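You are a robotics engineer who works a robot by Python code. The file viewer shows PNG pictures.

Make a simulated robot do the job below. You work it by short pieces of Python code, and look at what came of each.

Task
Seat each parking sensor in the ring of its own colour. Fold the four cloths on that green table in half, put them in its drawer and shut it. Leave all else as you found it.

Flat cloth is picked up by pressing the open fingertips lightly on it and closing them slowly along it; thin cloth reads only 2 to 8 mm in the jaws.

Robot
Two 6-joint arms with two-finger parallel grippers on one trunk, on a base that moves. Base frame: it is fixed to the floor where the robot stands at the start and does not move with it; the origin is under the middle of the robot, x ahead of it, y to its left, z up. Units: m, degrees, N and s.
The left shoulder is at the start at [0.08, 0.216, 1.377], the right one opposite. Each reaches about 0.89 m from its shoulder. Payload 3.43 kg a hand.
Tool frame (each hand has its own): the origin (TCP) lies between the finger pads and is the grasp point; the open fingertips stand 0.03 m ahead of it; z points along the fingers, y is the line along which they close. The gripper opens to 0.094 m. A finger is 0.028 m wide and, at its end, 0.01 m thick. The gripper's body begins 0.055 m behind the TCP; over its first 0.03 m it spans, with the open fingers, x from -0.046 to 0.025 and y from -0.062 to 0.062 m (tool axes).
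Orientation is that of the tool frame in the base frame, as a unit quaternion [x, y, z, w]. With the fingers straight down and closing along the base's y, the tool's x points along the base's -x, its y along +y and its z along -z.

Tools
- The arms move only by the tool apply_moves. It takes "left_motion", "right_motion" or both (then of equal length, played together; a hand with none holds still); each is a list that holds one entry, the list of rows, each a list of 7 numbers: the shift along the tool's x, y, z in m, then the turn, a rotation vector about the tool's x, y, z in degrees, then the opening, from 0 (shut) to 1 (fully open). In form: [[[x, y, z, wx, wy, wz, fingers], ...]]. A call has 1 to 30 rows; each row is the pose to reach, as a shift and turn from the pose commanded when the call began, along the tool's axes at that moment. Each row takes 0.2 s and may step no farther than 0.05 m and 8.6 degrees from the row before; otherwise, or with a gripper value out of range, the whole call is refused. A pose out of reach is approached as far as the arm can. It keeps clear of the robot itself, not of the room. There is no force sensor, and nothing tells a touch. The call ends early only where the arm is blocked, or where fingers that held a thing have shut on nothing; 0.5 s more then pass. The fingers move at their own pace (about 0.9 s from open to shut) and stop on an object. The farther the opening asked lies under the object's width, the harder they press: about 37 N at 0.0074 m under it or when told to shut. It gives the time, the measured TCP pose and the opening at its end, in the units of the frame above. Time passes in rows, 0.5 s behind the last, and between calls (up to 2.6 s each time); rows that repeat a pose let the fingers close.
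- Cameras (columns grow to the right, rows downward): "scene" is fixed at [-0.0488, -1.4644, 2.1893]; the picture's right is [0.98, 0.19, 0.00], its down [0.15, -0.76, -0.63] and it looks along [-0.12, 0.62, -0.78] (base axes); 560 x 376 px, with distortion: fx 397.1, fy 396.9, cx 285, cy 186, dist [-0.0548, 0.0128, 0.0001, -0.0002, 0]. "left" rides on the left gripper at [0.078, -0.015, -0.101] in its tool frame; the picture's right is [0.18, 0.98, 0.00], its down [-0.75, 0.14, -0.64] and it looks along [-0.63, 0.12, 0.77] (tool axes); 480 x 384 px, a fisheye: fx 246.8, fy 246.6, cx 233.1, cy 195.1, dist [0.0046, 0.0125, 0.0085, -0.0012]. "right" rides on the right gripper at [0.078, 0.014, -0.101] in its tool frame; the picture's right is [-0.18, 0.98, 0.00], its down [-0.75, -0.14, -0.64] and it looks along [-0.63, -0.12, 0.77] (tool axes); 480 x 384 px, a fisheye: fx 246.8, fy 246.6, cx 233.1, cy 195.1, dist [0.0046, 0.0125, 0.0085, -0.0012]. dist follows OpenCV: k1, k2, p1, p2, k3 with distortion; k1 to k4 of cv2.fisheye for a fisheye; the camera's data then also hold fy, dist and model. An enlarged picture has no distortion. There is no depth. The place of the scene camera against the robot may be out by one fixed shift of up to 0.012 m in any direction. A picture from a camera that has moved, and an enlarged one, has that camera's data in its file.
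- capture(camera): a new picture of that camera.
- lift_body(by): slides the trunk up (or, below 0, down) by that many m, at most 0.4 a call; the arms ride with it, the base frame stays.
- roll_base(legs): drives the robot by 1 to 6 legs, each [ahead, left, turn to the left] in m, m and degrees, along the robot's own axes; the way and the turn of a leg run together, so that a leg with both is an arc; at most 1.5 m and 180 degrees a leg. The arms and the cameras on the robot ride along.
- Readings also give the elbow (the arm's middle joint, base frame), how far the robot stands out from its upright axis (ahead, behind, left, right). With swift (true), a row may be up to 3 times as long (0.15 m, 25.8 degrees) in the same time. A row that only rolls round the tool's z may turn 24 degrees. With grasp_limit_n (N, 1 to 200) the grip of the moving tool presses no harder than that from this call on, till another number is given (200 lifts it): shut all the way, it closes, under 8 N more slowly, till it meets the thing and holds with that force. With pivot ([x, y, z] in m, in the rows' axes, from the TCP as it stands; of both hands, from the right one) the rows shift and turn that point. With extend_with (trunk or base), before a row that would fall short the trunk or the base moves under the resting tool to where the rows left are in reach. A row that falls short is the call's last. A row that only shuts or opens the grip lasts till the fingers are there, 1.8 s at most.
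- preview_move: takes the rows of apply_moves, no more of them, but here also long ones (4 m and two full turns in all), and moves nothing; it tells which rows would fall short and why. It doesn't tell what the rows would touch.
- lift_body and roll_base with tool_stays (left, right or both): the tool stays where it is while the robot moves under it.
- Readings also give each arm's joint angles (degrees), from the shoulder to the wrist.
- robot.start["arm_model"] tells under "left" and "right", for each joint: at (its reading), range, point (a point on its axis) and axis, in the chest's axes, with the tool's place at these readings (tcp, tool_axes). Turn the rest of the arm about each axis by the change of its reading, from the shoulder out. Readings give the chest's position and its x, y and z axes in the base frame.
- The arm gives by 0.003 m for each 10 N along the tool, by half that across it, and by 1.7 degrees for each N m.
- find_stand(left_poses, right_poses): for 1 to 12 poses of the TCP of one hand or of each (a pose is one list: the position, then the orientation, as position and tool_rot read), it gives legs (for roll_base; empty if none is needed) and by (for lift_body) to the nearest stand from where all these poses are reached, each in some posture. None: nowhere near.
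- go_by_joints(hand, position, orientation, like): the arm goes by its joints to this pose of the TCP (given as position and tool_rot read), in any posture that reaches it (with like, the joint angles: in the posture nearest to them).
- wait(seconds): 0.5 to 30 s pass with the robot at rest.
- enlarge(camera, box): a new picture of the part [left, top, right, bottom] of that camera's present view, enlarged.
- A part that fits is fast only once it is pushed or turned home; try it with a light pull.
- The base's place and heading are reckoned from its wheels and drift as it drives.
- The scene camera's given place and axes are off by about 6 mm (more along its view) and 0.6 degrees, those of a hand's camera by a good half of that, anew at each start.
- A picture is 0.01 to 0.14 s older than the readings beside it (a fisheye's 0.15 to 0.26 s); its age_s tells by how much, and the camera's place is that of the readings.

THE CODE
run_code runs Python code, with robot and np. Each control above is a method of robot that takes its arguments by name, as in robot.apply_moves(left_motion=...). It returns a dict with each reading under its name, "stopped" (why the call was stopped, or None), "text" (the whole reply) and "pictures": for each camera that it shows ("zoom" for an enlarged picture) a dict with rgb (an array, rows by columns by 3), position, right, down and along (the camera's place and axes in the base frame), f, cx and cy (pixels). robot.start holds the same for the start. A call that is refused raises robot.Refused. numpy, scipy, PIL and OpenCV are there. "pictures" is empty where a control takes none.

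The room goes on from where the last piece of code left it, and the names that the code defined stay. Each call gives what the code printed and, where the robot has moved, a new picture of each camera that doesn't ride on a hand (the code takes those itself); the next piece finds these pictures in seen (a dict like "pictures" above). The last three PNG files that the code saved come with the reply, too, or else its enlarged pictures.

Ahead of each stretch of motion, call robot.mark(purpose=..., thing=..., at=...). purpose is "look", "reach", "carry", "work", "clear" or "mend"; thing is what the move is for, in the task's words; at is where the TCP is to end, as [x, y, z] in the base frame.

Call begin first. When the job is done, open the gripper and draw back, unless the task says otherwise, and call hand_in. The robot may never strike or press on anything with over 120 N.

Request:
begin()

```text
The code runs in /workdir/runs/start0.
time_s: 0.0
left_position: [0.444, 0.1219, 0.9059]
left_tool_rot: [-0.001, 1.0, -0.001, 0.0]
left_gripper_width: 0.0941
left_joint angles: [-14.4, 5.2, 0.0, 108.3, 0.1, -113.4, 14.5]
left_elbow: [0.147, 0.198, 1.019]
right_position: [0.4861, -0.292, 0.9064]
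right_tool_rot: [0.0, 1.0, 0.0, 0.0]
right_gripper_width: 0.0941
right_joint angles: [10.7, 10.8, 0.0, 101.1, 0.0, -111.9, -10.7]
right_elbow: [0.183, -0.235, 1.028]
trunk travel left (down, up): [-0.708, 0.132]
robot x, y, heading: [0.0007, -0.0035, 0.2]
stands out: [0.53, 0.33, 0.3, 0.35]
chest position: [0.0003, -0.0, 1.3763]
chest axes: [[1.0, 0.0, -0.0002], [0.0, 1.0, 0.0], [0.0002, 0.0, 1.0]]
at 0 s; pictures: scene
```

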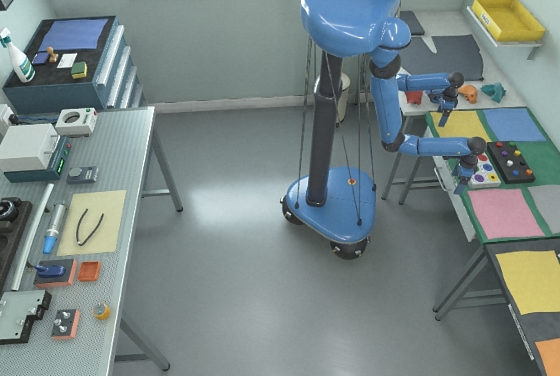

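```python
import json
from PIL import Image
print({k:(v if k not in('pictures','text') else None) for k,v in robot.start.items()})
def sv(p,name,scale=1):
    im=Image.fromarray(p['rgb'])
    if scale!=1: im=im.resize((int(im.width*scale),int(im.height*scale)),Image.LANCZOS)
    im.save(name)
z=robot.enlarge(camera='scene',box=[400,90,560,250])
print(z['text'])
Z0=z['pictures']['zoom']; print({k:v for k,v in Z0.items() if k!='rgb'},Z0['rgb'].shape)
sv(Z0,'z0.png')
L0=robot.capture(camera='left')['pictures']['left']; R0=robot.capture(camera='right')['pictures']['right']
print({k:v for k,v in L0.items() if k!='rgb'})
sv(L0,'l0.png',2);sv(R0,'r0.png',2)
```

```text
{'stopped': None, 'text': None, 'time_s': 0.0, 'left_position': [0.444, 0.1219, 0.9059], 'left_tool_rot': [-0.001, 1.0, -0.001, 0.0], 'left_gripper_width': 0.0941, 'left_joint angles': [-14.4, 5.2, 0.0, 108.3, 0.1, -113.4, 14.5], 'left_elbow': [0.147, 0.198, 1.019], 'right_position': [0.4861, -0.292, 0.9064], 'right_tool_rot': [0.0, 1.0, 0.0, 0.0], 'right_gripper_width': 0.0941, 'right_joint angles': [10.7, 10.8, 0.0, 101.1, 0.0, -111.9, -10.7], 'right_elbow': [0.183, -0.235, 1.028], 'trunk travel left (down, up)': [-0.708, 0.132], 'robot x, y, heading': [0.0007, -0.0035, 0.2], 'stands out': [0.53, 0.33, 0.3, 0.35], 'chest position': [0.0003, -0.0, 1.3763], 'chest axes': [[1.0, 0.0, -0.0002], [0.0, 1.0, 0.0], [0.0002, 0.0, 1.0]], 'pictures': None, 'arm_model': {'left': {'at': [-14.4, 5.16, 0.0, 108.27, 0.08, -113.39, 14.54], 'range': [[-107.0, 107.0], [-66.0, 124.0], [0.0, 0.0], [2.0, 147.0], [-164.0, 164.0], [-115.0, 115.0], [-172.0, 172.0]], 'point': [[0.0797, 0.2157, 0.1021], [0.0797, 0.2157, 0.0002], [0.0892, 0.2132, -0.1081], [0.1471, 0.1984, -0.3574], [0.2516, 0.1716, -0.3509], [0.4435, 0.1223, -0.2651], [0.4436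, 0.1222, -0.3351]], 'axis': [[-0.0002, 0.0, 1.0], [-0.2486, -0.9686, 0.0], [0.0, 0.0, 0.0], [-0.2486, -0.9686, 0.0], [-0.8887, 0.2281, -0.3978], [-0.2492, -0.9685, 0.0013], [-0.0006, 0.0015, 1.0]], 'slides': [False, False, False, False, False, False, False], 'tcp': [0.4436, 0.122, -0.4701], 'tool_axes': [[-1.0, -0.0019, -0.0006], [-0.0019, 1.0, -0.0015], [0.0006, -0.0015, -1.0]]}, 'right': {'at': [10.65, 10.85, 0.0, 101.06, 0.01, -111.89, -10.67], 'range': [[-107.0, 107.0], [-66.0, 124.0], [0.0, 0.0], [2.0, 147.0], [-164.0, 164.0], [-115.0, 115.0], [-172.0, 172.0]], 'point': [[0.0797, -0.2156, 0.1021], [0.0797, -0.2156, 0.0002], [0.0999, -0.2194, -0.1065], [0.1826, -0.2349, -0.3487], [0.2888, -0.2549, -0.3451], [0.4857, -0.2919, -0.2645], [0.4857, -0.2919, -0.3345]], 'axis': [[0.0002, 0.0, -1.0], [-0.1848, -0.9828, 0.0], [0.0, 0.0, 0.0], [-0.1848, -0.9828, 0.0], [0.9117, -0.1715, 0.3733], [-0.1847, -0.9828, -0.0002], [0.0005, 0.0001, -1.0]], 'slides': [False, False, False, False, False, False, False], 'tcp': [0.4858, -0.2919, -0.4695], 'tool_axes': [[-1.0, -0.0004, -0.0005], [-0.0004, 1.0, 0.0001], [0.0005, 0.0001, -1.0]]}}}
2.28 times; it has an f, cx and cy of its own
{'position': array([-0.0488, -1.4644,  2.1893]), 'right': array([0.9821, 0.1885, 0.    ]), 'down': array([ 0.1467, -0.7642, -0.6281]), 'along': array([-0.1184,  0.6168, -0.7782]), 'f': 906.3, 'cx': -119.6, 'cy': 225.3, 'age_s': 0.026} (375, 560, 3)
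{'position': array([0.3665, 0.1072, 1.0076]), 'right': array([-1.860e-01,  9.825e-01, -3.000e-04]), 'down': array([0.7539, 0.1429, 0.6412]), 'along': array([ 0.6301,  0.119 , -0.7674]), 'f': 246.8, 'cx': 233.1, 'cy': 195.1, 'fy': 246.6, 'dist': array([ 0.0046,  0.0125,  0.0085, -0.0012]), 'model': 'fisheye', 'age_s': 0.198}
at 0 s; pictures: z0.png, l0.png, r0.png
```

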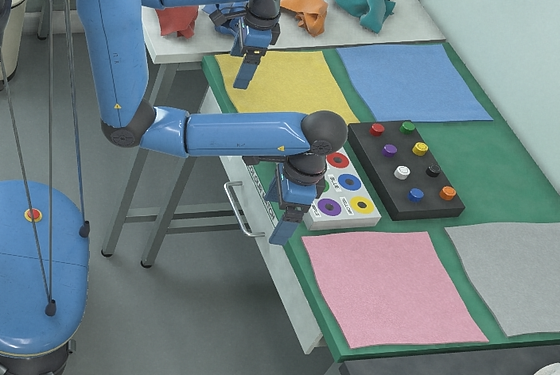

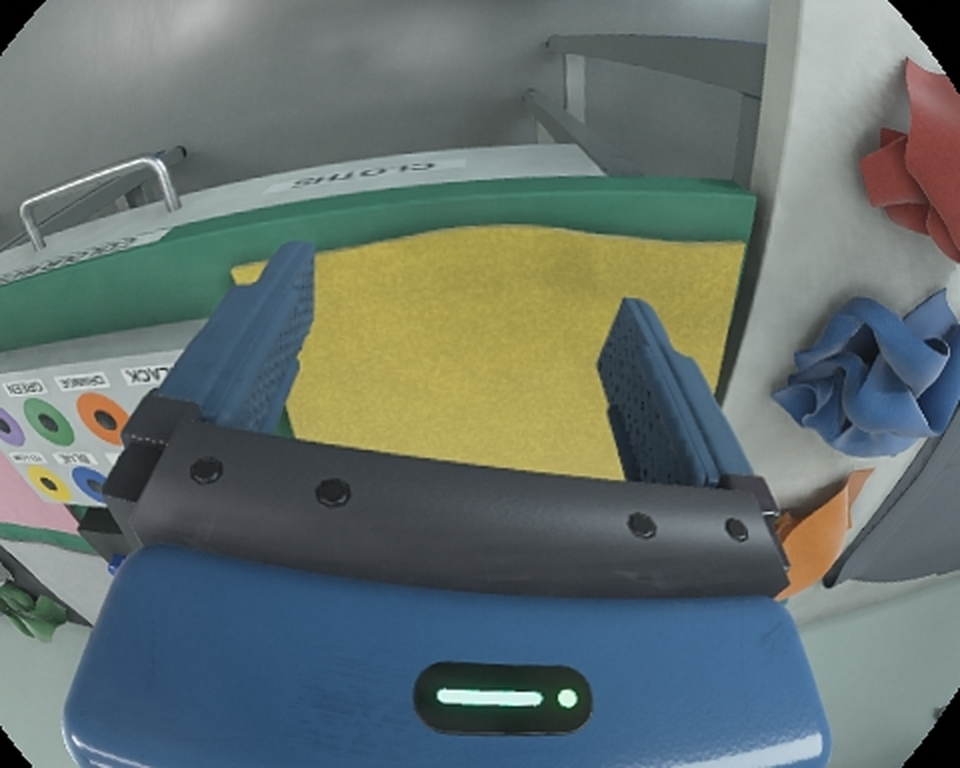

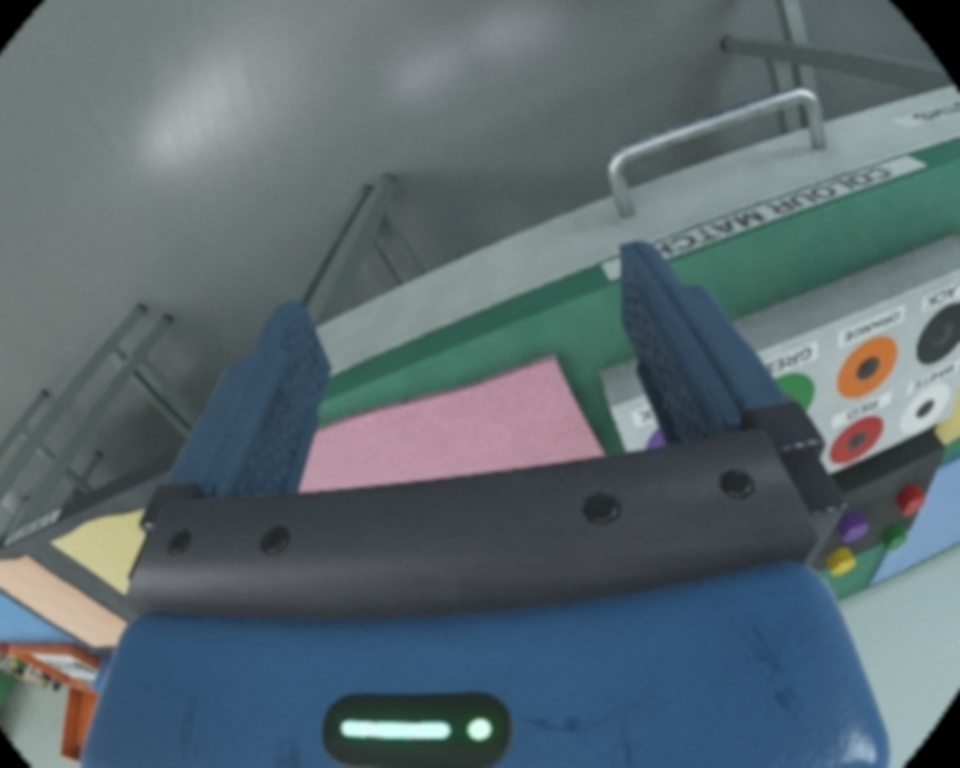

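```python
Z1=robot.enlarge(camera='scene',box=[462,135,542,195])['pictures']['zoom']; sv(Z1,'z1.png',2)
Z2=robot.enlarge(camera='scene',box=[455,175,560,255])['pictures']['zoom']; sv(Z2,'z2.png',2)
Z3=robot.enlarge(camera='scene',box=[420,95,555,160])['pictures']['zoom']; sv(Z3,'z3.png',2)
for Z in (Z1,Z2,Z3): print({k:v for k,v in Z.items() if k!='rgb'},Z['rgb'].shape)
S0=robot.start['pictures']['scene']; print({k:v for k,v in S0.items() if k!='rgb'})
```

```text
{'position': array([-0.0488, -1.4644,  2.1893]), 'right': array([0.9821, 0.1885, 0.    ]), 'down': array([ 0.1467, -0.7642, -0.6281]), 'along': array([-0.1184,  0.6168, -0.7782]), 'f': 2428.0, 'cx': -1071.2, 'cy': 319.0, 'age_s': 0.026} (375, 560, 3)
{'position': array([-0.0488, -1.4644,  2.1893]), 'right': array([0.9821, 0.1885, 0.    ]), 'down': array([ 0.1467, -0.7642, -0.6281]), 'along': array([-0.1184,  0.6168, -0.7782]), 'f': 1813.5, 'cx': -757.1, 'cy': 51.7, 'age_s': 0.026} (375, 560, 3)
{'position': array([-0.0488, -1.4644,  2.1893]), 'right': array([0.9821, 0.1885, 0.    ]), 'down': array([ 0.1467, -0.7642, -0.6281]), 'along': array([-0.1184,  0.6168, -0.7782]), 'f': 1572.5, 'cx': -538.3, 'cy': 424.8, 'age_s': 0.026} (375, 560, 3)
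{'position': array([-0.0488, -1.4644,  2.1893]), 'right': array([0.9821, 0.1885, 0.    ]), 'down': array([ 0.1467, -0.7642, -0.6281]), 'along': array([-0.1184,  0.6168, -0.7782]), 'f': 397.1, 'cx': 285.0, 'cy': 186.0, 'fy': 396.9, 'dist': array([-0.0548,  0.0128,  0.0001, -0.0002,  0.    ]), 'model': 'radial', 'age_s': 0.026}
at 0 s; pictures: z1.png, z2.png, z3.png
```

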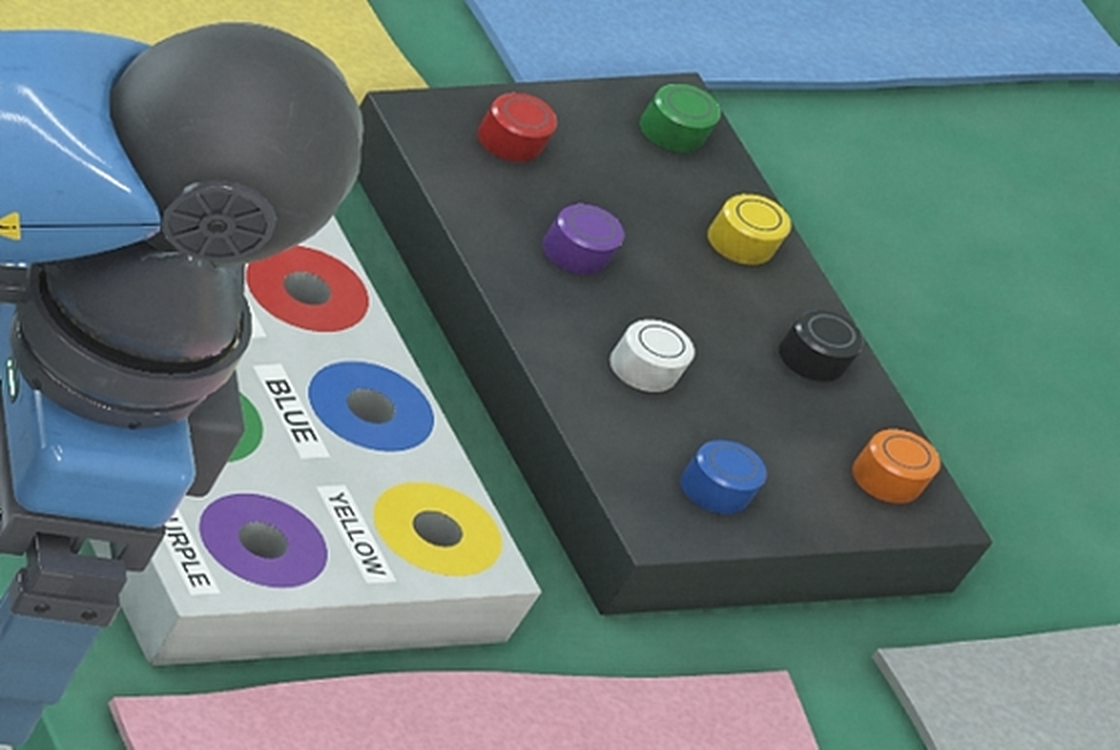

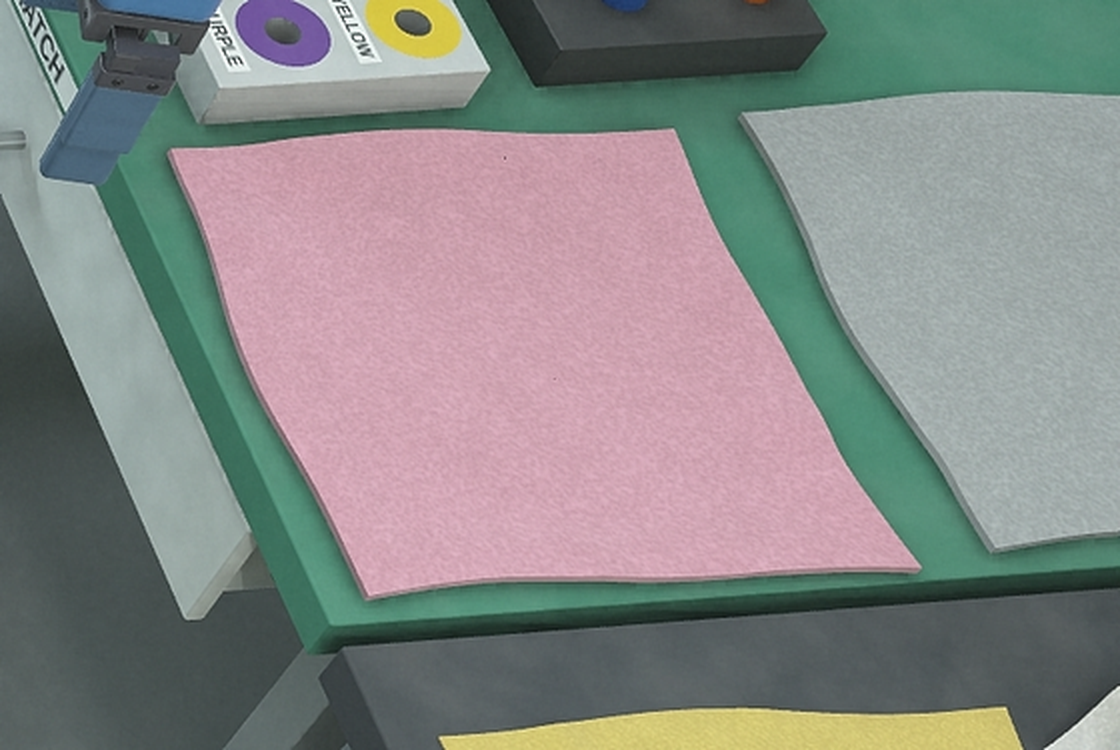

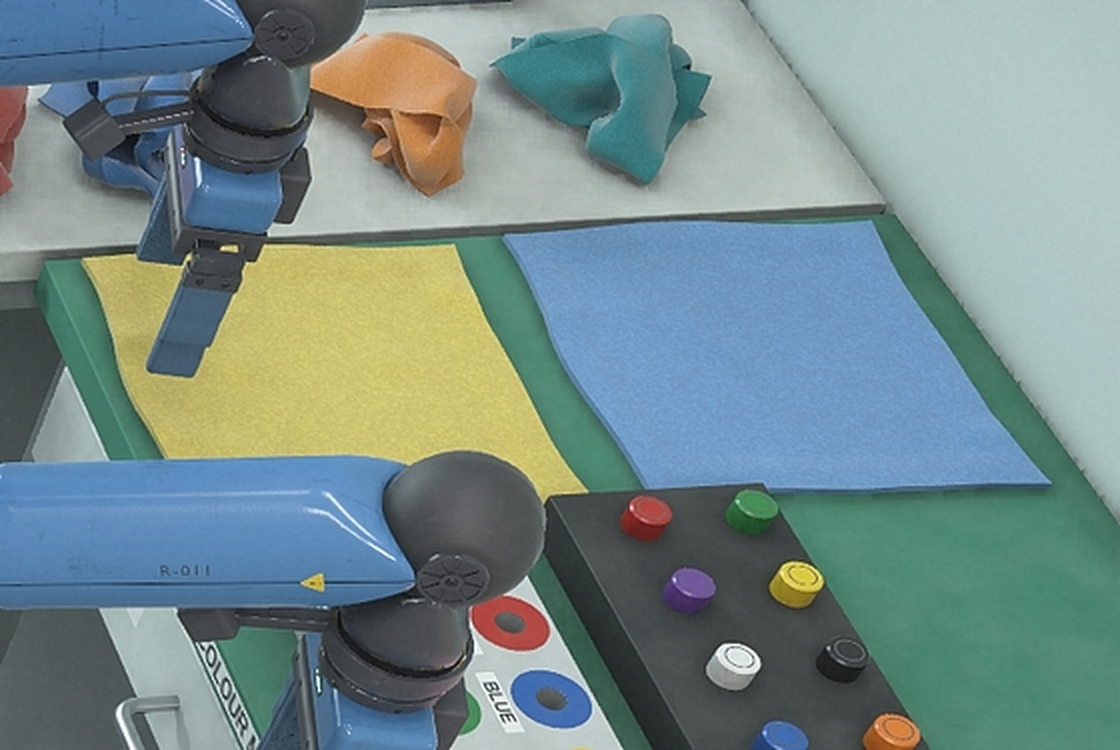

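```python
import cv2
from scipy.spatial.transform import Rotation as Rot
from scipy.optimize import least_squares
def Rc(p): return np.array([p['right'],p['down'],p['along']],float)
def ray(p,u,v):
    f=p['f'];fy=p.get('fy',f)
    m=p.get('model')
    if m=='fisheye':
        K=np.array([[f,0,p['cx']],[0,fy,p['cy']],[0,0,1.]])
        x=(u-p['cx'])/f;y=(v-p['cy'])/fy; td=np.hypot(x,y); th=td; k=p['dist']
        for i in range(20):
            th-= (th*(1+k[0]*th**2+k[1]*th**4+k[2]*th**6+k[3]*th**8)-td)/(1+3*k[0]*th**2+5*k[1]*th**4+7*k[2]*th**6+9*k[3]*th**8)
        d=np.array([np.sin(th)*x/max(td,1e-9),np.sin(th)*y/max(td,1e-9),np.cos(th)])
    elif m:
        K=np.array([[f,0,p['cx']],[0,fy,p['cy']],[0,0,1.]])
        q=cv2.undistortPoints(np.array([[[u,v]]],float),K,np.array(p['dist'],float))[0,0]; d=np.array([q[0],q[1],1])
    else: d=np.array([(u-p['cx'])/f,(v-p['cy'])/fy,1])
    d=Rc(p).T@d
    return np.array(p['position'],float),d/np.linalg.norm(d)
def proj(p,X):
    X=np.atleast_2d(np.array(X,float)); c=(X-np.array(p['position']))@Rc(p).T
    f=p['f'];fy=p.get('fy',f); m=p.get('model')
    if m=='fisheye':
        r=np.hypot(c[:,0],c[:,1]); th=np.arctan2(r,c[:,2]);k=p['dist']
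        td=th*(1+k[0]*th**2+k[1]*th**4+k[2]*th**6+k[3]*th**8)
        x=c[:,0]/r*td;y=c[:,1]/r*td
    else:
        x=c[:,0]/c[:,2];y=c[:,1]/c[:,2]
        if m:
            k1,k2,p1,p2,k3=p['dist'];r2=x*x+y*y;s=1+k1*r2+k2*r2**2+k3*r2**3
            x,y=x*s+2*p1*x*y+p2*(r2+2*x*x),y*s+p1*(r2+2*y*y)+2*p2*x*y
    return np.squeeze(np.stack([p['cx']+f*x,p['cy']+fy*y],1))
def onz(p,u,v,z):
    o,d=ray(p,u,v); return o+d*(z-o[2])/d[2]
def tri(*obs):
    A=np.zeros((3,3));b=np.zeros(3);rs=[]
    for p,u,v in obs:
        o,d=ray(p,u,v);M=np.eye(3)-np.outer(d,d);A+=M;b+=M@o;rs.append((o,M))
    X=np.linalg.solve(A,b)
    return X,[round(float(np.linalg.norm(M@(X-o))),4) for o,M in rs]
np.set_printoptions(precision=4,suppress=True,linewidth=160)
def h(u,v,s=2): return (u+.5)/s-.5,(v+.5)/s-.5
# rough triangulations
print('pink corner',tri((Z2,*h(169,151)),(R0,*h(554,355))))
print('red ring',tri((Z1,*h(308,288)),(R0,*h(857,440))))
print('yellow ring',tri((Z1,*h(437,528)),(L0,*h(47,484))))
print('purple sens',tri((Z1,*h(588,226)),(R0,*h(855,527))))
print('yellow cloth corner',tri((Z3,*h(82,258)),(L0,*h(744,241))))
print('table corner',tri((Z3,*h(47,261)),(L0,*h(755,196))))
ZL=robot.enlarge(camera='left',box=[0,140,130,290])['pictures']['zoom']; sv(ZL,'zl.png',2)
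ZR=robot.enlarge(camera='right',box=[290,130,480,310])['pictures']['zoom']; sv(ZR,'zr.png',2)
ZR2=robot.enlarge(camera='right',box=[280,20,480,160])['pictures']['zoom']; sv(ZR2,'zr2.png',2)
for Z in (ZL,ZR): print({k:v for k,v in Z.items() if k!='rgb'},Z['rgb'].shape)
```

```text
pink corner (array([ 0.5393, -0.2626,  0.8298]), [0.0017, 0.0017])
red ring (array([ 0.6181, -0.0756,  0.8534]), [0.0066, 0.0066])
yellow ring (array([ 0.6589, -0.1642,  0.8363]), [0.0004, 0.0004])
purple sens (array([ 0.7249, -0.0269,  0.856 ]), [0.0079, 0.0079])
yellow cloth corner (array([0.3968, 0.2189, 0.8512]), [0.0082, 0.0082])
table corner (array([0.381 , 0.2316, 0.832 ]), [0.0097, 0.0097])
{'position': array([0.3665, 0.1072, 1.0076]), 'right': array([-0.186 ,  0.9825, -0.0003]), 'down': array([0.7539, 0.1429, 0.6412]), 'along': array([ 0.6301,  0.119 , -0.7674]), 'f': 487.3, 'cx': 696.3, 'cy': 176.6, 'age_s': 0.198} (480, 480, 3)
{'position': array([ 0.4083, -0.2771,  1.008 ]), 'right': array([0.1835, 0.983 , 0.0008]), 'down': array([ 0.7543, -0.1412,  0.6412]), 'along': array([ 0.6304, -0.1171, -0.7675]), 'f': 338.7, 'cx': -80.0, 'cy': 178.2, 'age_s': 0.223} (480, 480, 3)
at 0 s; pictures: zl.png, zr.png, zr2.png
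```

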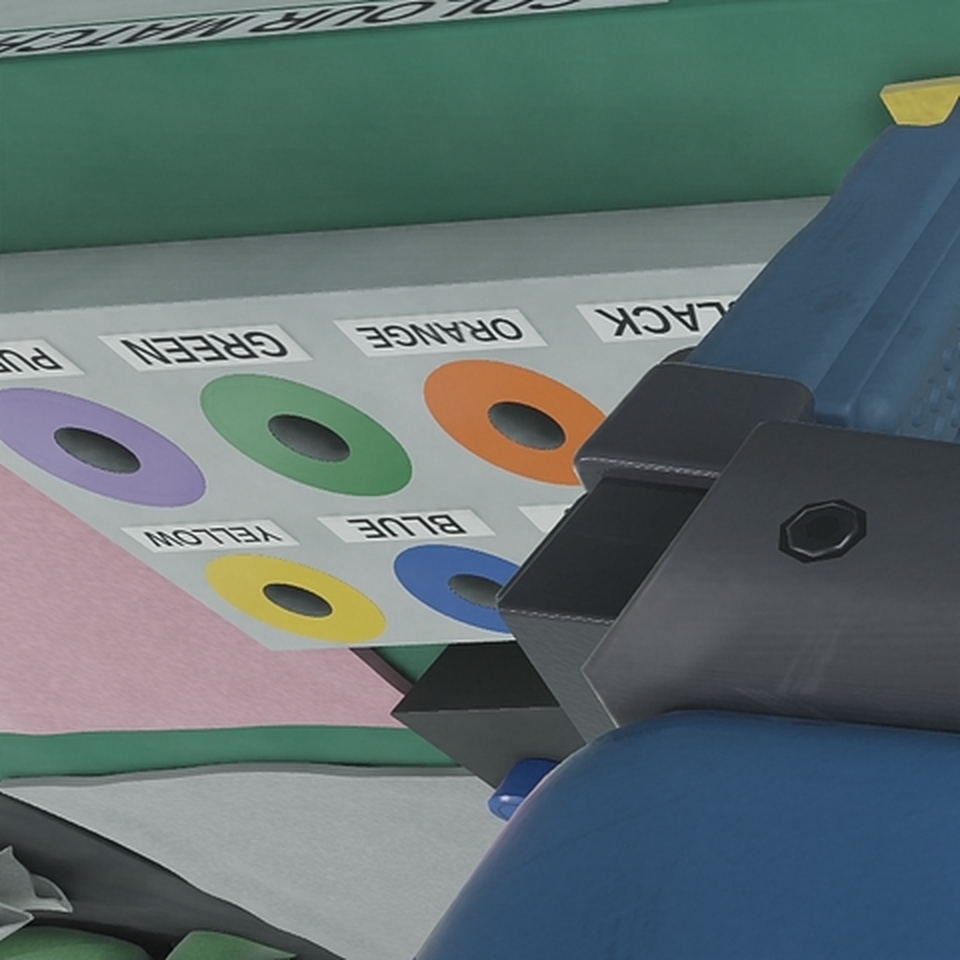

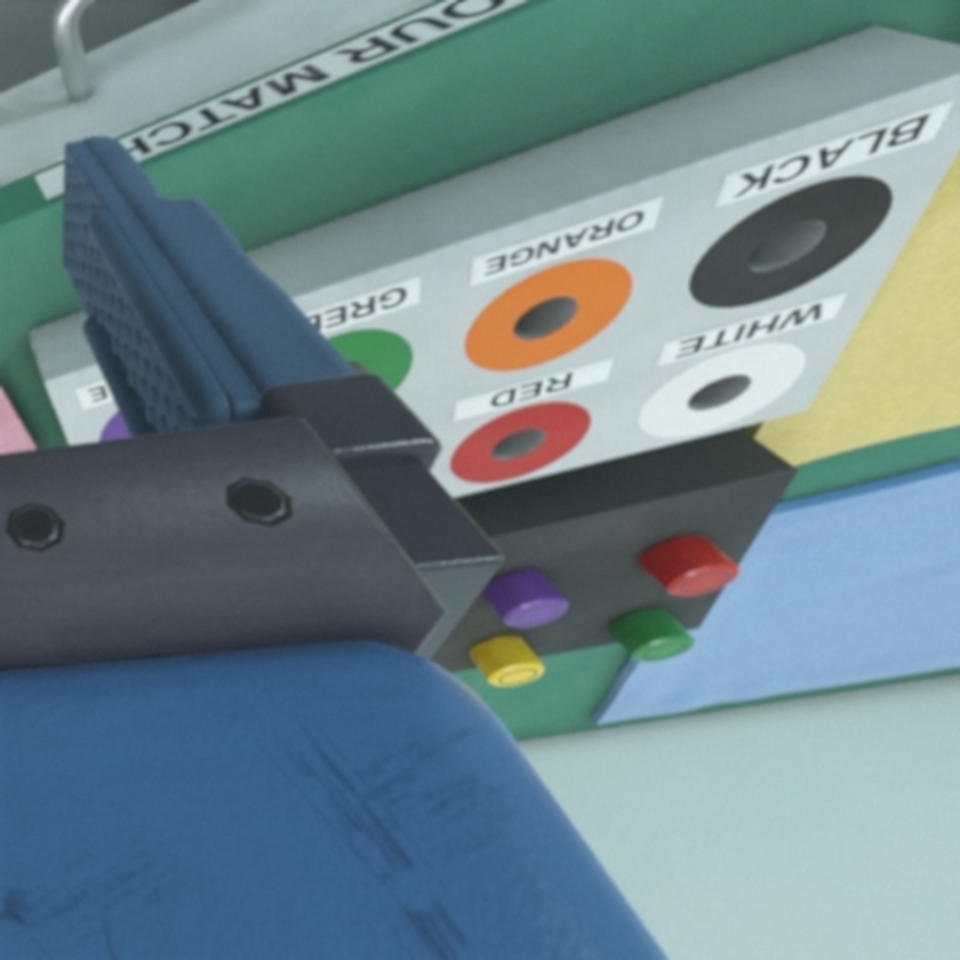

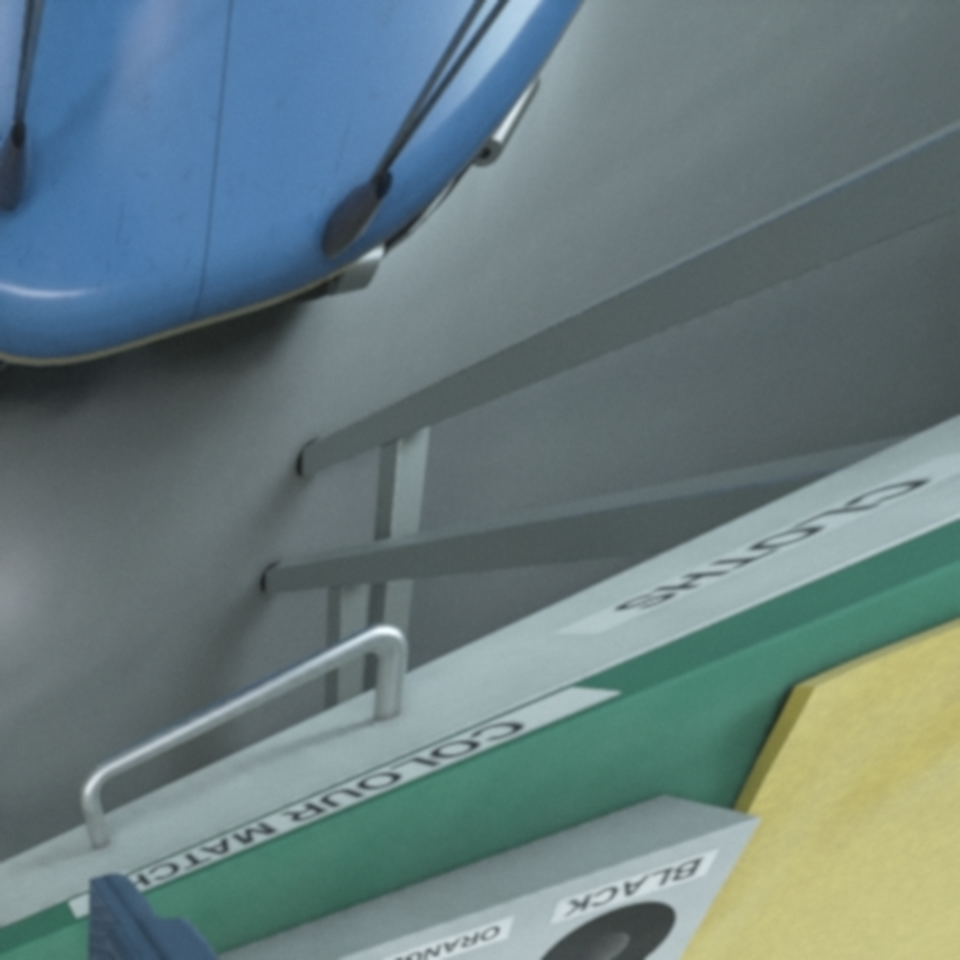

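```python
def adj(p,prm,hand):
    # prm: 3 shift (camera axes), 3 rotvec (camera axes)
    q=dict(p); R=Rc(p); q['position']=np.array(p['position'])+R.T@prm[:3]
    R2=Rot.from_rotvec(prm[3:]).as_matrix().T@R
    U,_,Vt=np.linalg.svd(R2); R2=U@Vt
    q['right'],q['down'],q['along']=R2
    return q
OBS=[]
def ob(cam,p,s,**k):
    for n,(u,v) in k.items(): OBS.append((cam,p,n,np.array(h(u,v,s))))
ob('L',ZL,2,rpurple=(97,450),rgreen=(309,438),rorange=(526,427),ryellow=(298,600),bFR=(272,650),hNR=(393,713),yNR=(881,90))
ob('R',ZR,2,rorange=(546,318),rblack=(788,245),rred=(519,445),rwhite=(719,392),sred=(707,579),sgreen=(664,646),spurple=(540,611),syellow=(515,675),hNL=(795,467),pNL=(2,388))
ob('R',ZR2,2,hdlL=(388,713),hdlR=(99,843),yNR=(805,686),lblL=(621,693))
ob('L',L0,2,hdlL=(173,207),hdlR=(41,247),yNL=(744,241),tNL=(755,196))
ob('L',ZL,2,lblL=(668,1))
ob('S',Z1,2,rred=(308,288),rblue=(370,406),ryellow=(437,528),rpurple=(262,539),bFR=(540,591),hNR=(637,565),hNL=(370,93),sred=(524,115),sgreen=(687,104),spurple=(590,225),syellow=(757,215),swhite=(661,342),sblack=(828,331),sblue=(731,461),sorange=(903,451),pNL=(110,699))
ob('S',Z3,2,yNL=(82,258),tNL=(47,261))
ob('S',Z2,2,hdlR=(24,139))
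from collections import Counter
cnt=Counter(o[2] for o in OBS); names=[n for n in cnt if cnt[n]>1]
X0=np.array([tri(*[(o[1],*o[3]) for o in OBS if o[2]==n])[0] for n in names])
sig={'S':np.array([.008,.008,.01,.007,.007,.007]),'L':np.array([.003]*3+[.004]*3),'R':np.array([.003]*3+[.004]*3)}
def res(x):
    c={'S':x[:6],'L':x[6:12],'R':x[12:18]};X=x[18:].reshape(-1,3);r=[]
    for cam,p,n,uv in OBS:
        if n in names: r+=list((proj(adj(p,c[cam],0),X[names.index(n)])-uv)/1.0)
    for k in c: r+=list(c[k]/sig[k])
    for grp in ([n for n in names if n[0]=='r' or n=='bFR'],[n for n in names if n[0]=='s'],['hNR','hNL'],['hdlL','hdlR'],['yNR','yNL','pNL']):
        zz=np.array([X[names.index(n),2] for n in grp]); r+=list((zz-zz.mean())/0.0005)
    return np.array(r)
s=least_squares(res,np.r_[np.zeros(18),X0.ravel()],loss='soft_l1',x_scale=0.01)
CAL={'S':s.x[:6],'L':s.x[6:12],'R':s.x[12:18]};print(CAL)
PT=dict(zip(names,s.x[18:].reshape(-1,3)))
for n in names: print(n,PT[n],[ (o[0],np.round(proj(adj(o[1],CAL[o[0]],0),PT[n])-o[3],1).tolist()) for o in OBS if o[2]==n])
```

```text
{'S': array([ 0.0081, -0.0018, -0.0023, -0.0083,  0.0024,  0.0013]), 'L': array([ 0.0006,  0.0005, -0.0026, -0.0025, -0.002 , -0.0041]), 'R': array([-0.0006, -0.0012,  0.0023,  0.0002, -0.    ,  0.0046])}
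rpurple [ 0.6102 -0.1932  0.8315] [('L', [0.1, -0.0]), ('S', [-0.1, 0.2])]
rorange [ 0.5791 -0.0788  0.8314] [('L', [0.0, -0.4]), ('R', [0.1, 0.5])]
ryellow [ 0.6736 -0.1756  0.8314] [('L', [0.0, 0.1]), ('S', [-0.1, 0.1])]
bFR [ 0.7063 -0.1989  0.8312] [('L', [-0.2, 0.3]), ('S', [-0.0, -0.3])]
hNR [ 0.7431 -0.1792  0.8303] [('L', [0.0, 0.1]), ('S', [-0.1, 0.1])]
yNR [0.4795 0.0125 0.8064] [('L', [0.1, -0.4]), ('R', [0.1, 0.6])]
rred [ 0.6421 -0.0613  0.8315] [('R', [0.2, -0.5]), ('S', [0.3, 0.3])]
sred [0.727  0.0332 0.8477] [('R', [-0.5, -0.1]), ('S', [-0.1, -0.8])]
sgreen [0.7899 0.0501 0.8476] [('R', [0.2, 0.4]), ('S', [-0.1, 0.3])]
spurple [ 0.7429 -0.0236  0.8476] [('R', [-0.2, 0.3]), ('S', [-0.2, -0.3])]
syellow [ 0.8061 -0.0077  0.8478] [('R', [0.7, -0.5]), ('S', [0.3, 0.9])]
hNL [0.6791 0.053  0.8303] [('R', [-0.0, 0.0]), ('S', [-0.0, -0.1])]
pNL [ 0.5625 -0.2477  0.8062] [('R', [-1.5, -37.8]), ('S', [2.7, -10.0])]
hdlL [ 0.481  -0.0651  0.7293] [('R', [-0.1, -0.2]), ('L', [0.1, 0.2])]
hdlR [ 0.5194 -0.199   0.7292] [('R', [1.3, 0.7]), ('L', [-0.6, 0.8]), ('S', [-1.7, 0.8])]
lblL [ 0.4728 -0.0359  0.7957] [('R', [-0.0, -0.1]), ('L', [-0.0, 0.0])]
yNL [0.4157 0.2519 0.8063] [('L', [0.2, 0.0]), ('S', [0.0, 0.3])]
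tNL [0.3935 0.249  0.8033] [('L', [-0.1, 0.1]), ('S', [-0.2, -0.1])]
at 0 s; pictures: none, as the robot has not moved
```

```python
OBS=[o for o in OBS if o[2]!='pNL']
cnt=Counter(o[2] for o in OBS); names=[n for n in cnt if cnt[n]>1]
X0=np.array([PT[n] for n in names])
def res(x):
    c={'S':x[:6],'L':x[6:12],'R':x[12:18]};X=x[18:].reshape(-1,3);r=[]
    for cam,p,n,uv in OBS:
        if n in names: r+=list((proj(adj(p,c[cam],0),X[names.index(n)])-uv)/0.7)
    for k in c: r+=list(c[k]/sig[k])
    for grp in ([n for n in names if n[0]=='r' or n=='bFR'],[n for n in names if n[0]=='s'],['hNR','hNL'],['hdlL','hdlR'],['yNR','yNL']):
        zz=np.array([X[names.index(n),2] for n in grp]); r+=list((zz-zz.mean())/0.0005)
    return np.array(r)
s=least_squares(res,np.r_[np.zeros(18),X0.ravel()],loss='soft_l1',x_scale=0.01)
CAL={'S':s.x[:6],'L':s.x[6:12],'R':s.x[12:18]};print(CAL)
PT=dict(zip(names,s.x[18:].reshape(-1,3)))
for o in OBS:
    if o[2] not in PT: PT[o[2]]=onz(adj(o[1],CAL[o[0]],0),*o[3],PT['rred'][2] if o[2][0]=='r' else PT['sred'][2])
TH=np.radians(15.3); U=np.array([np.cos(TH),np.sin(TH),0]);V=np.array([-np.sin(TH),np.cos(TH),0])
def T(X): X=np.array(X);return np.array([X@U,X@V,X[2]])
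def W(u,v,z): return u*U+v*V+np.array([0,0,z])
for n in sorted(PT): print(n,PT[n],T(PT[n]))
def topdown(pics,z,ur=(0.35,1.15),vr=(-0.75,0.25),res=0.001,grid=0.1):
    us=np.arange(ur[1],ur[0],-res);vs=np.arange(vr[1],vr[0],-res)
    vv,uu=np.meshgrid(vs,us); X=uu[...,None]*U+vv[...,None]*V+np.array([0,0,z])
    out=np.zeros(uu.shape+(3,),np.uint8)
    for p in pics:
        uv=proj(p,X.reshape(-1,3)).reshape(uu.shape+(2,)).astype(np.float32)
        im=cv2.remap(p['rgb'],uv[...,0],uv[...,1],cv2.INTER_CUBIC)
        ok=(uv[...,0]>=0)&(uv[...,1]>=0)&(uv[...,0]<=p['rgb'].shape[1]-1)&(uv[...,1]<=p['rgb'].shape[0]-1)
        if not p.get('model'): ok&=((X-p['position'])@p['along']>0)
        out[ok]=im[ok]
    if grid:
        for g in np.arange(np.ceil(ur[0]/grid)*grid,ur[1],grid):
            y=int(round((ur[1]-g)/res)); out[min(y,out.shape[0]-1),::3]=(255,255,255); cv2.putText(out,'%.2f'%g,(0,y-2),0,0.4,(255,255,0))
        for g in np.arange(np.ceil(vr[0]/grid)*grid,vr[1],grid):
            x=int(round((vr[1]-g)/res)); out[::3,min(x,out.shape[1]-1)]=(255,255,255); cv2.putText(out,'%.2f'%g,(x+2,12),0,0.4,(255,255,0))
    return out
Z4=robot.enlarge(camera='scene',box=[490,170,560,250])['pictures']['zoom']
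Sc=lambda p: adj(p,CAL['S'],0)
Image.fromarray(topdown([Sc(p) for p in (S0,Z0,Z3,Z2,Z4,Z1)],0.806)).save('td.png')
Z5=robot.enlarge(camera='scene',box=[270,130,480,290])['pictures']['zoom'];sv(Z5,'z5.png',2)
```

```text
{'S': array([ 0.0019, -0.0007, -0.0015, -0.008 ,  0.0048,  0.0009]), 'L': array([-0.0001,  0.0003, -0.0031, -0.0023, -0.0013, -0.0031]), 'R': array([ 0.0004, -0.0007,  0.0029,  0.0009, -0.0002,  0.0017])}
bFR [ 0.7053 -0.1993  0.8311] [ 0.6277 -0.3783  0.8311]
hNL [0.6784 0.0531 0.83  ] [ 0.6684 -0.1278  0.83  ]
hNR [ 0.7421 -0.1796  0.8302] [ 0.6684 -0.369   0.8302]
hdlL [ 0.4807 -0.0654  0.7296] [ 0.4465 -0.1899  0.7296]
hdlR [ 0.519  -0.1992  0.7294] [ 0.4481 -0.3291  0.7294]
lblL [ 0.4724 -0.0365  0.7958] [ 0.4461 -0.1598  0.7958]
rblack [ 0.5618 -0.0217  0.8317] [ 0.5361 -0.1692  0.8317]
rblue [ 0.6561 -0.1192  0.8317] [ 0.6014 -0.2881  0.8317]
rgreen [ 0.5936 -0.1362  0.8317] [ 0.5366 -0.288   0.8317]
rorange [ 0.5782 -0.0791  0.8317] [ 0.5369 -0.2289  0.8317]
rpurple [ 0.6091 -0.1934  0.8316] [ 0.5365 -0.3473  0.8316]
rred [ 0.641  -0.0615  0.8317] [ 0.602  -0.2285  0.8317]
rwhite [ 0.6249 -0.0044  0.8317] [ 0.6016 -0.1692  0.8317]
ryellow [ 0.6725 -0.1759  0.8315] [ 0.6023 -0.3472  0.8315]
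sblack [ 0.8214 -0.0633  0.8469] [ 0.7756 -0.2778  0.8469]
sblue [ 0.7744 -0.1372  0.8469] [ 0.7108 -0.3367  0.8469]
sgreen [0.79   0.0514 0.8466] [ 0.7756 -0.1589  0.8466]
sorange [ 0.8372 -0.1203  0.8469] [ 0.7758 -0.337   0.8469]
spurple [ 0.7427 -0.0226  0.8467] [ 0.7104 -0.2177  0.8467]
sred [0.7268 0.0342 0.8469] [ 0.7101 -0.1588  0.8469]
swhite [ 0.7591 -0.0808  0.8469] [ 0.7109 -0.2782  0.8469]
syellow [ 0.806  -0.0067  0.847 ] [ 0.7757 -0.2191  0.847 ]
tNL [0.393 0.249 0.803] [0.4448 0.1365 0.803 ]
yNL [0.4151 0.2515 0.8066] [0.4668 0.133  0.8066]
yNR [0.4792 0.0118 0.8065] [ 0.4653 -0.115   0.8065]
at 0 s; pictures: td.png, z5.png
```

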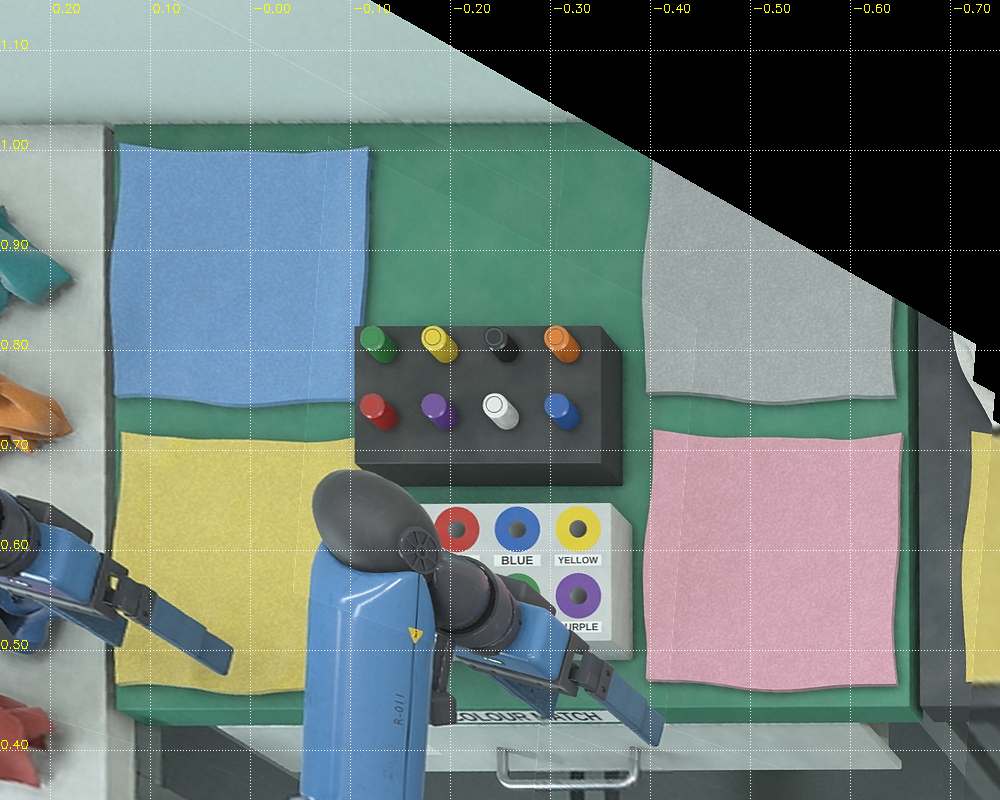

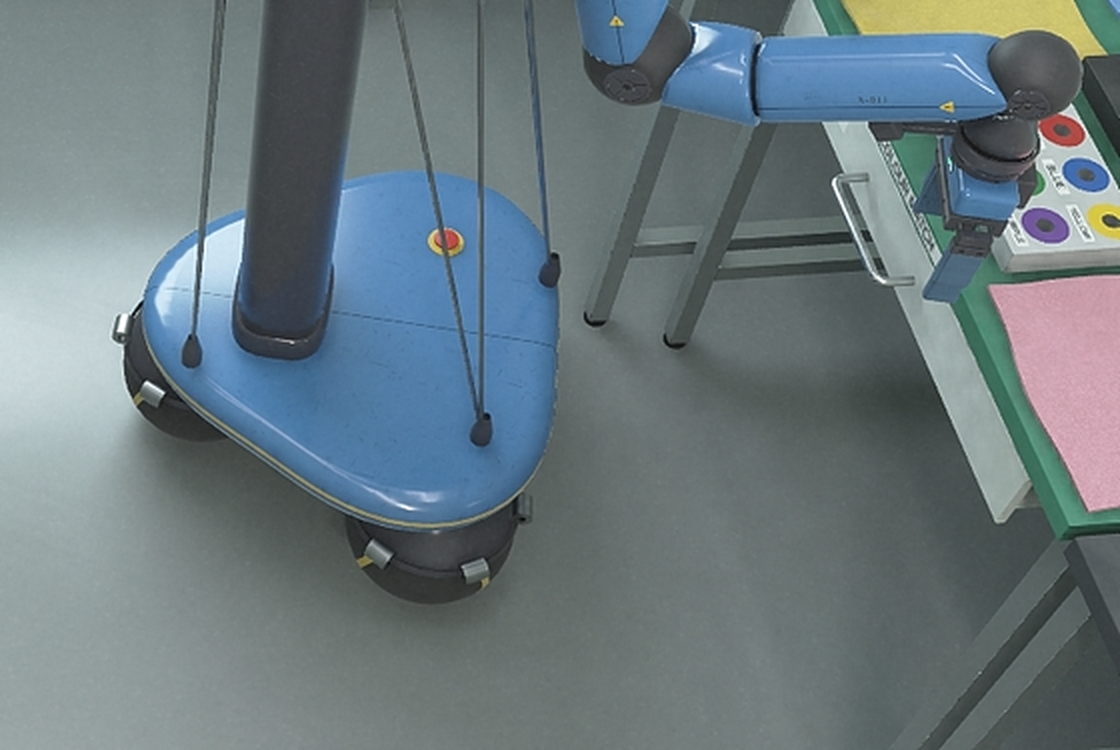

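```python
for n,(u,v) in dict(legL=(675,342),legL2=(595,320)).items(): print(n,T(onz(Sc(Z5),*h(u,v),0.005)))
Z6=robot.enlarge(camera='scene',box=[410,230,540,340])['pictures']['zoom'];sv(Z6,'z6.png',2)
for z in (0.2,0.25,0.3):
    print(z,[onz(Sc(Z5),*h(u,v),z) for u,v in [(558,345),(548,275),(482,438),(191,360),(430,525),(440,175)]])
print('wheel',onz(Sc(Z5),*h(527,510),0.1),onz(Sc(Z5),*h(432,545),0.1))
Z7=robot.enlarge(camera='scene',box=[270,0,480,200])['pictures']['zoom'];sv(Z7,'z7.png',2)
AM=robot.start['arm_model']
def fk(hand,q):
    m=AM[hand];R=np.eye(3);t=np.zeros(3);pts=[]
    for i in range(7):
        p=np.array(m['point'][i]);pts.append(R@p+t)
        a=np.array(m['axis'][i])
        if np.linalg.norm(a)<.5: continue
        Ri=Rot.from_rotvec(a/np.linalg.norm(a)*np.radians(q[i]-m['at'][i])).as_matrix()
        t=R@(p-Ri@p)+t;R=R@Ri
    return R@np.array(m['tcp'])+t,R@np.array(m['tool_axes']).T,pts
print(fk('left',AM['left']['at']))
P=np.array(AM['left']['point']);print(np.linalg.norm(P[3]-P[1]),np.linalg.norm(P[5]-P[3]),np.linalg.norm(np.array(AM['left']['tcp'])-P[5]))
```

```text
legL [0.4933 0.1183 0.005 ]
legL2 [0.3852 0.1673 0.005 ]
0.2 [array([0.2466, 0.0574, 0.2   ]), array([0.2277, 0.1751, 0.2   ]), array([ 0.1569, -0.1102,  0.2   ]), array([-0.2324, -0.0589,  0.2   ]), array([ 0.1022, -0.2516,  0.2   ]), array([0.0658, 0.3307, 0.2   ])]
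0.25 [array([0.2393, 0.0192, 0.25  ]), array([0.2208, 0.1339, 0.25  ]), array([ 0.1517, -0.1442,  0.25  ]), array([-0.2278, -0.0942,  0.25  ]), array([ 0.0984, -0.282 ,  0.25  ]), array([0.0629, 0.2856, 0.25  ])]
0.3 [array([ 0.2319, -0.019 ,  0.3   ]), array([0.2139, 0.0927, 0.3   ]), array([ 0.1466, -0.1783,  0.3   ]), array([-0.2231, -0.1295,  0.3   ]), array([ 0.0947, -0.3125,  0.3   ]), array([0.0601, 0.2405, 0.3   ])]
wheel [ 0.2332 -0.1441  0.1   ] [ 0.1148 -0.22    0.1   ]
(array([ 0.4436,  0.122 , -0.4701]), array([[-1.    , -0.0019,  0.0006],
       [-0.0019,  1.    , -0.0015],
       [-0.0006, -0.0015, -1.    ]]), [array([0.0797, 0.2157, 0.1021]), array([0.0797, 0.2157, 0.0002]), array([ 0.0892,  0.2132, -0.1081]), array([ 0.1471,  0.1984, -0.3574]), array([ 0.2516,  0.1716, -0.3509]), array([ 0.4435,  0.1223, -0.2651]), array([ 0.4436,  0.1222, -0.3351])])
0.3643073016012718 0.3196301925663469 0.20500024390229396
at 0 s; pictures: z6.png, z7.png
```

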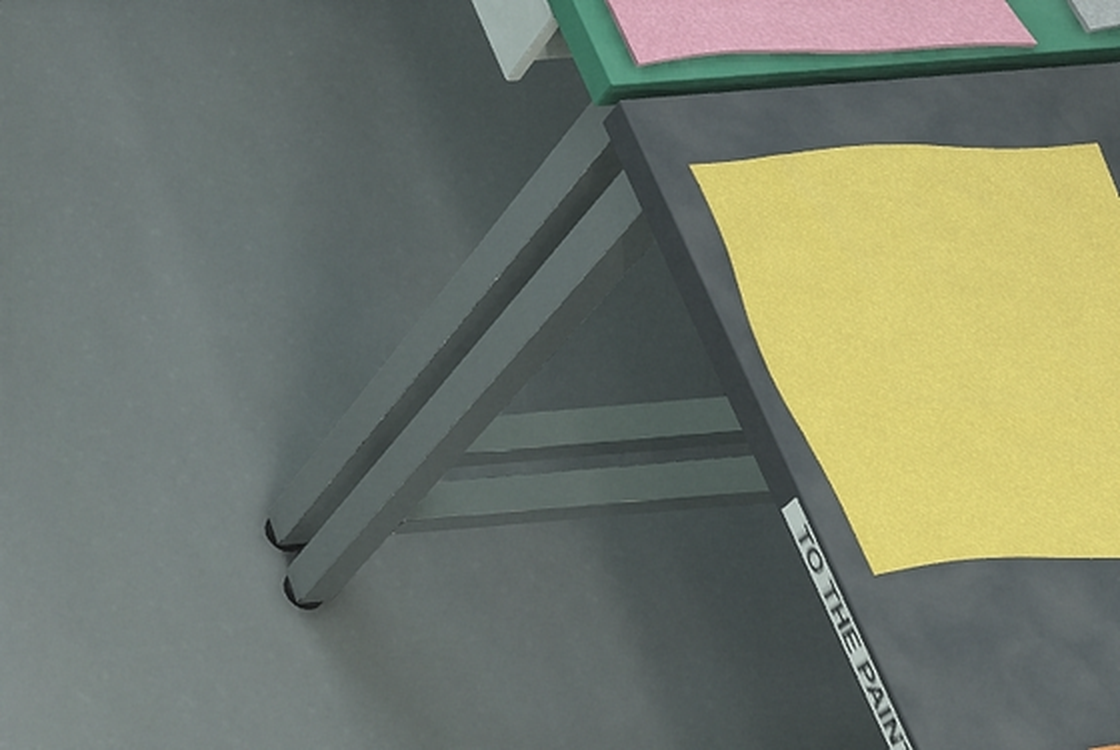

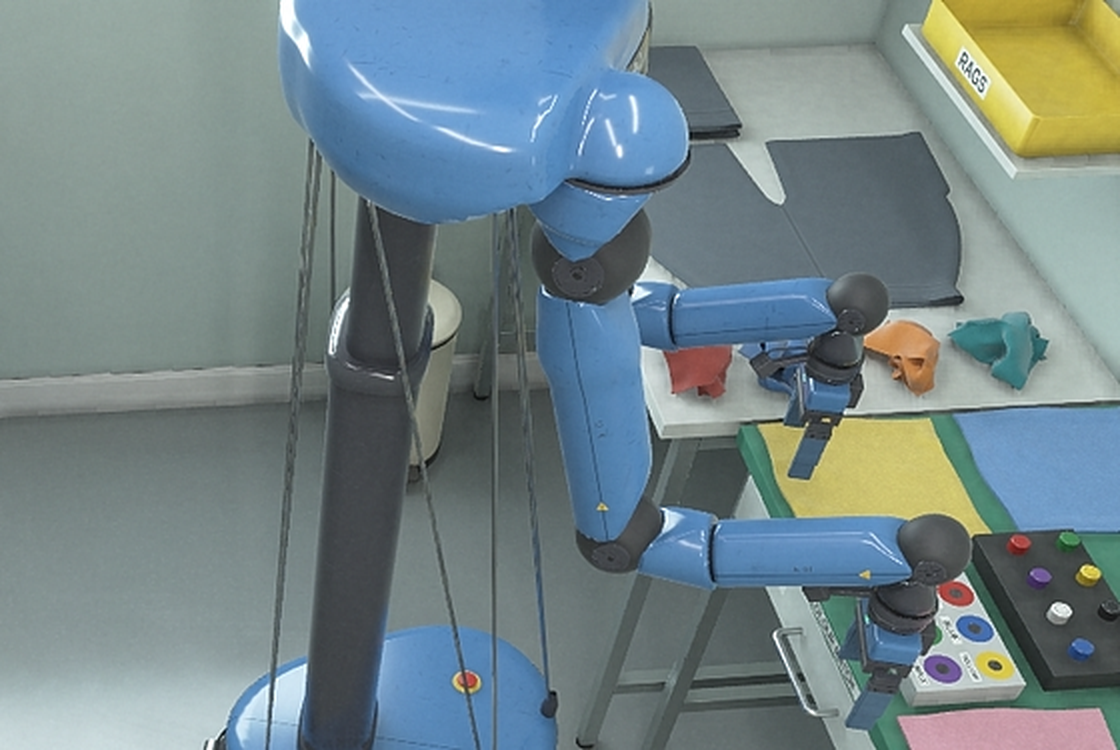

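```python
Ra=lambda p: adj(p,CAL['R'],0); La=lambda p: adj(p,CAL['L'],0)
print('anchor FL',tri((Sc(Z5),*h(551,257)),(Ra(ZR2),*h(383,178))))
print('anchor FR',tri((Sc(Z5),*h(482,418)),(Ra(ZR2),*h(17,130))))
def plane(p,a,b):
    o,d1=ray(p,*h(*a));_,d2=ray(p,*h(*b));n=np.cross(d1,d2);return o,n/np.linalg.norm(n)
def line_z(pl1,pl2,z):
    A=np.array([pl1[1],pl2[1],[0,0,1]]);return np.linalg.solve(A,[pl1[0]@pl1[1],pl2[0]@pl2[1],z])
pS=plane(Sc(Z7),(551,692),(513,210))
for b in [(483,0),(503,0)]:
    print([line_z(pS,plane(Ra(ZR2),(383,178),b),z) for z in (0.3,0.68,0.8,1.3)])
for y in (0.05,0.11,0.15): print(y,[line_z(pS,(np.array([0,y,0]),np.array([0,1.,0])),z) for z in (0.3,0.68,0.8,1.3)])
for n,(u,v) in dict(legR=(286,535),legR2=(303,594)).items(): print(n,T(onz(Sc(Z6),*h(u,v),0.005)))
print('left table corner',T(onz(Sc(Z7),*h(663,425),0.803)),'right table',T(onz(Sc(Z6),*h(621,101),0.803)))
# drawer front
for n,(p,u,v) in dict(botR=(Z2,186,619),topR=(Z2,247,533),topR2=(Z2,256,545)).items():
    o,d=ray(Sc(p),*h(u,v)); t=(0.447-o@U)/(d@U); print(n,T(o+t*d))
o,d=ray(La(L0),*h(577,144)); t=(0.447-o@U)/(d@U); print('botL',T(o+t*d))
print('handle bar L',T(tri((Ra(ZR2),*h(388,637)),(La(L0),*h(152,162)))[0]),'R',T(tri((Ra(ZR2),*h(93,785)),(La(L0),*h(26,209)))[0]))
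Z8=robot.enlarge(camera='right',box=[150,0,400,120])['pictures']['zoom'];sv(Z8,'z8.png',2)
Z9=robot.enlarge(camera='left',box=[110,100,200,200])['pictures']['zoom'];sv(Z9,'z9.png',2)
Z10=robot.enlarge(camera='left',box=[280,130,380,240])['pictures']['zoom'];sv(Z10,'z10.png',2)
```

```text
anchor FL (array([0.2148, 0.1101, 0.3148]), [0.0013, 0.0013])
anchor FR (array([ 0.1444, -0.1605,  0.3143]), [0.0019, 0.0019])
[array([0.2194, 0.1113, 0.3   ]), array([0.1404, 0.0324, 0.68  ]), array([0.1154, 0.0074, 0.8   ]), array([ 0.0114, -0.0965,  1.3   ])]
[array([0.2197, 0.1089, 0.3   ]), array([0.1344, 0.0878, 0.68  ]), array([0.1075, 0.0812, 0.8   ]), array([-0.0047,  0.0535,  1.3   ])]
0.05 [array([0.226, 0.05 , 0.3  ]), array([0.1385, 0.05  , 0.68  ]), array([0.1108, 0.05  , 0.8   ]), array([-0.0043,  0.05  ,  1.3   ])]
0.11 [array([0.2196, 0.11  , 0.3   ]), array([0.132, 0.11 , 0.68 ]), array([0.1044, 0.11  , 0.8   ]), array([-0.0108,  0.11  ,  1.3   ])]
0.15 [array([0.2153, 0.15  , 0.3   ]), array([0.1277, 0.15  , 0.68  ]), array([0.1001, 0.15  , 0.8   ]), array([-0.0151,  0.15  ,  1.3   ])]
legR [ 0.4974 -0.6374  0.005 ]
legR2 [ 0.4955 -0.6882  0.005 ]
left table corner [0.333  0.1483 0.803 ] right table [ 0.4473 -0.6691  0.803 ]
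botR [ 0.447  -0.5911  0.6956]
topR [ 0.447  -0.5904  0.7716]
topR2 [ 0.447  -0.5985  0.7743]
botL [0.447  0.071  0.6918]
handle bar L [ 0.4129 -0.194   0.7312] R [ 0.4152 -0.3255  0.7295]
at 0 s; pictures: z8.png, z9.png, z10.png
```

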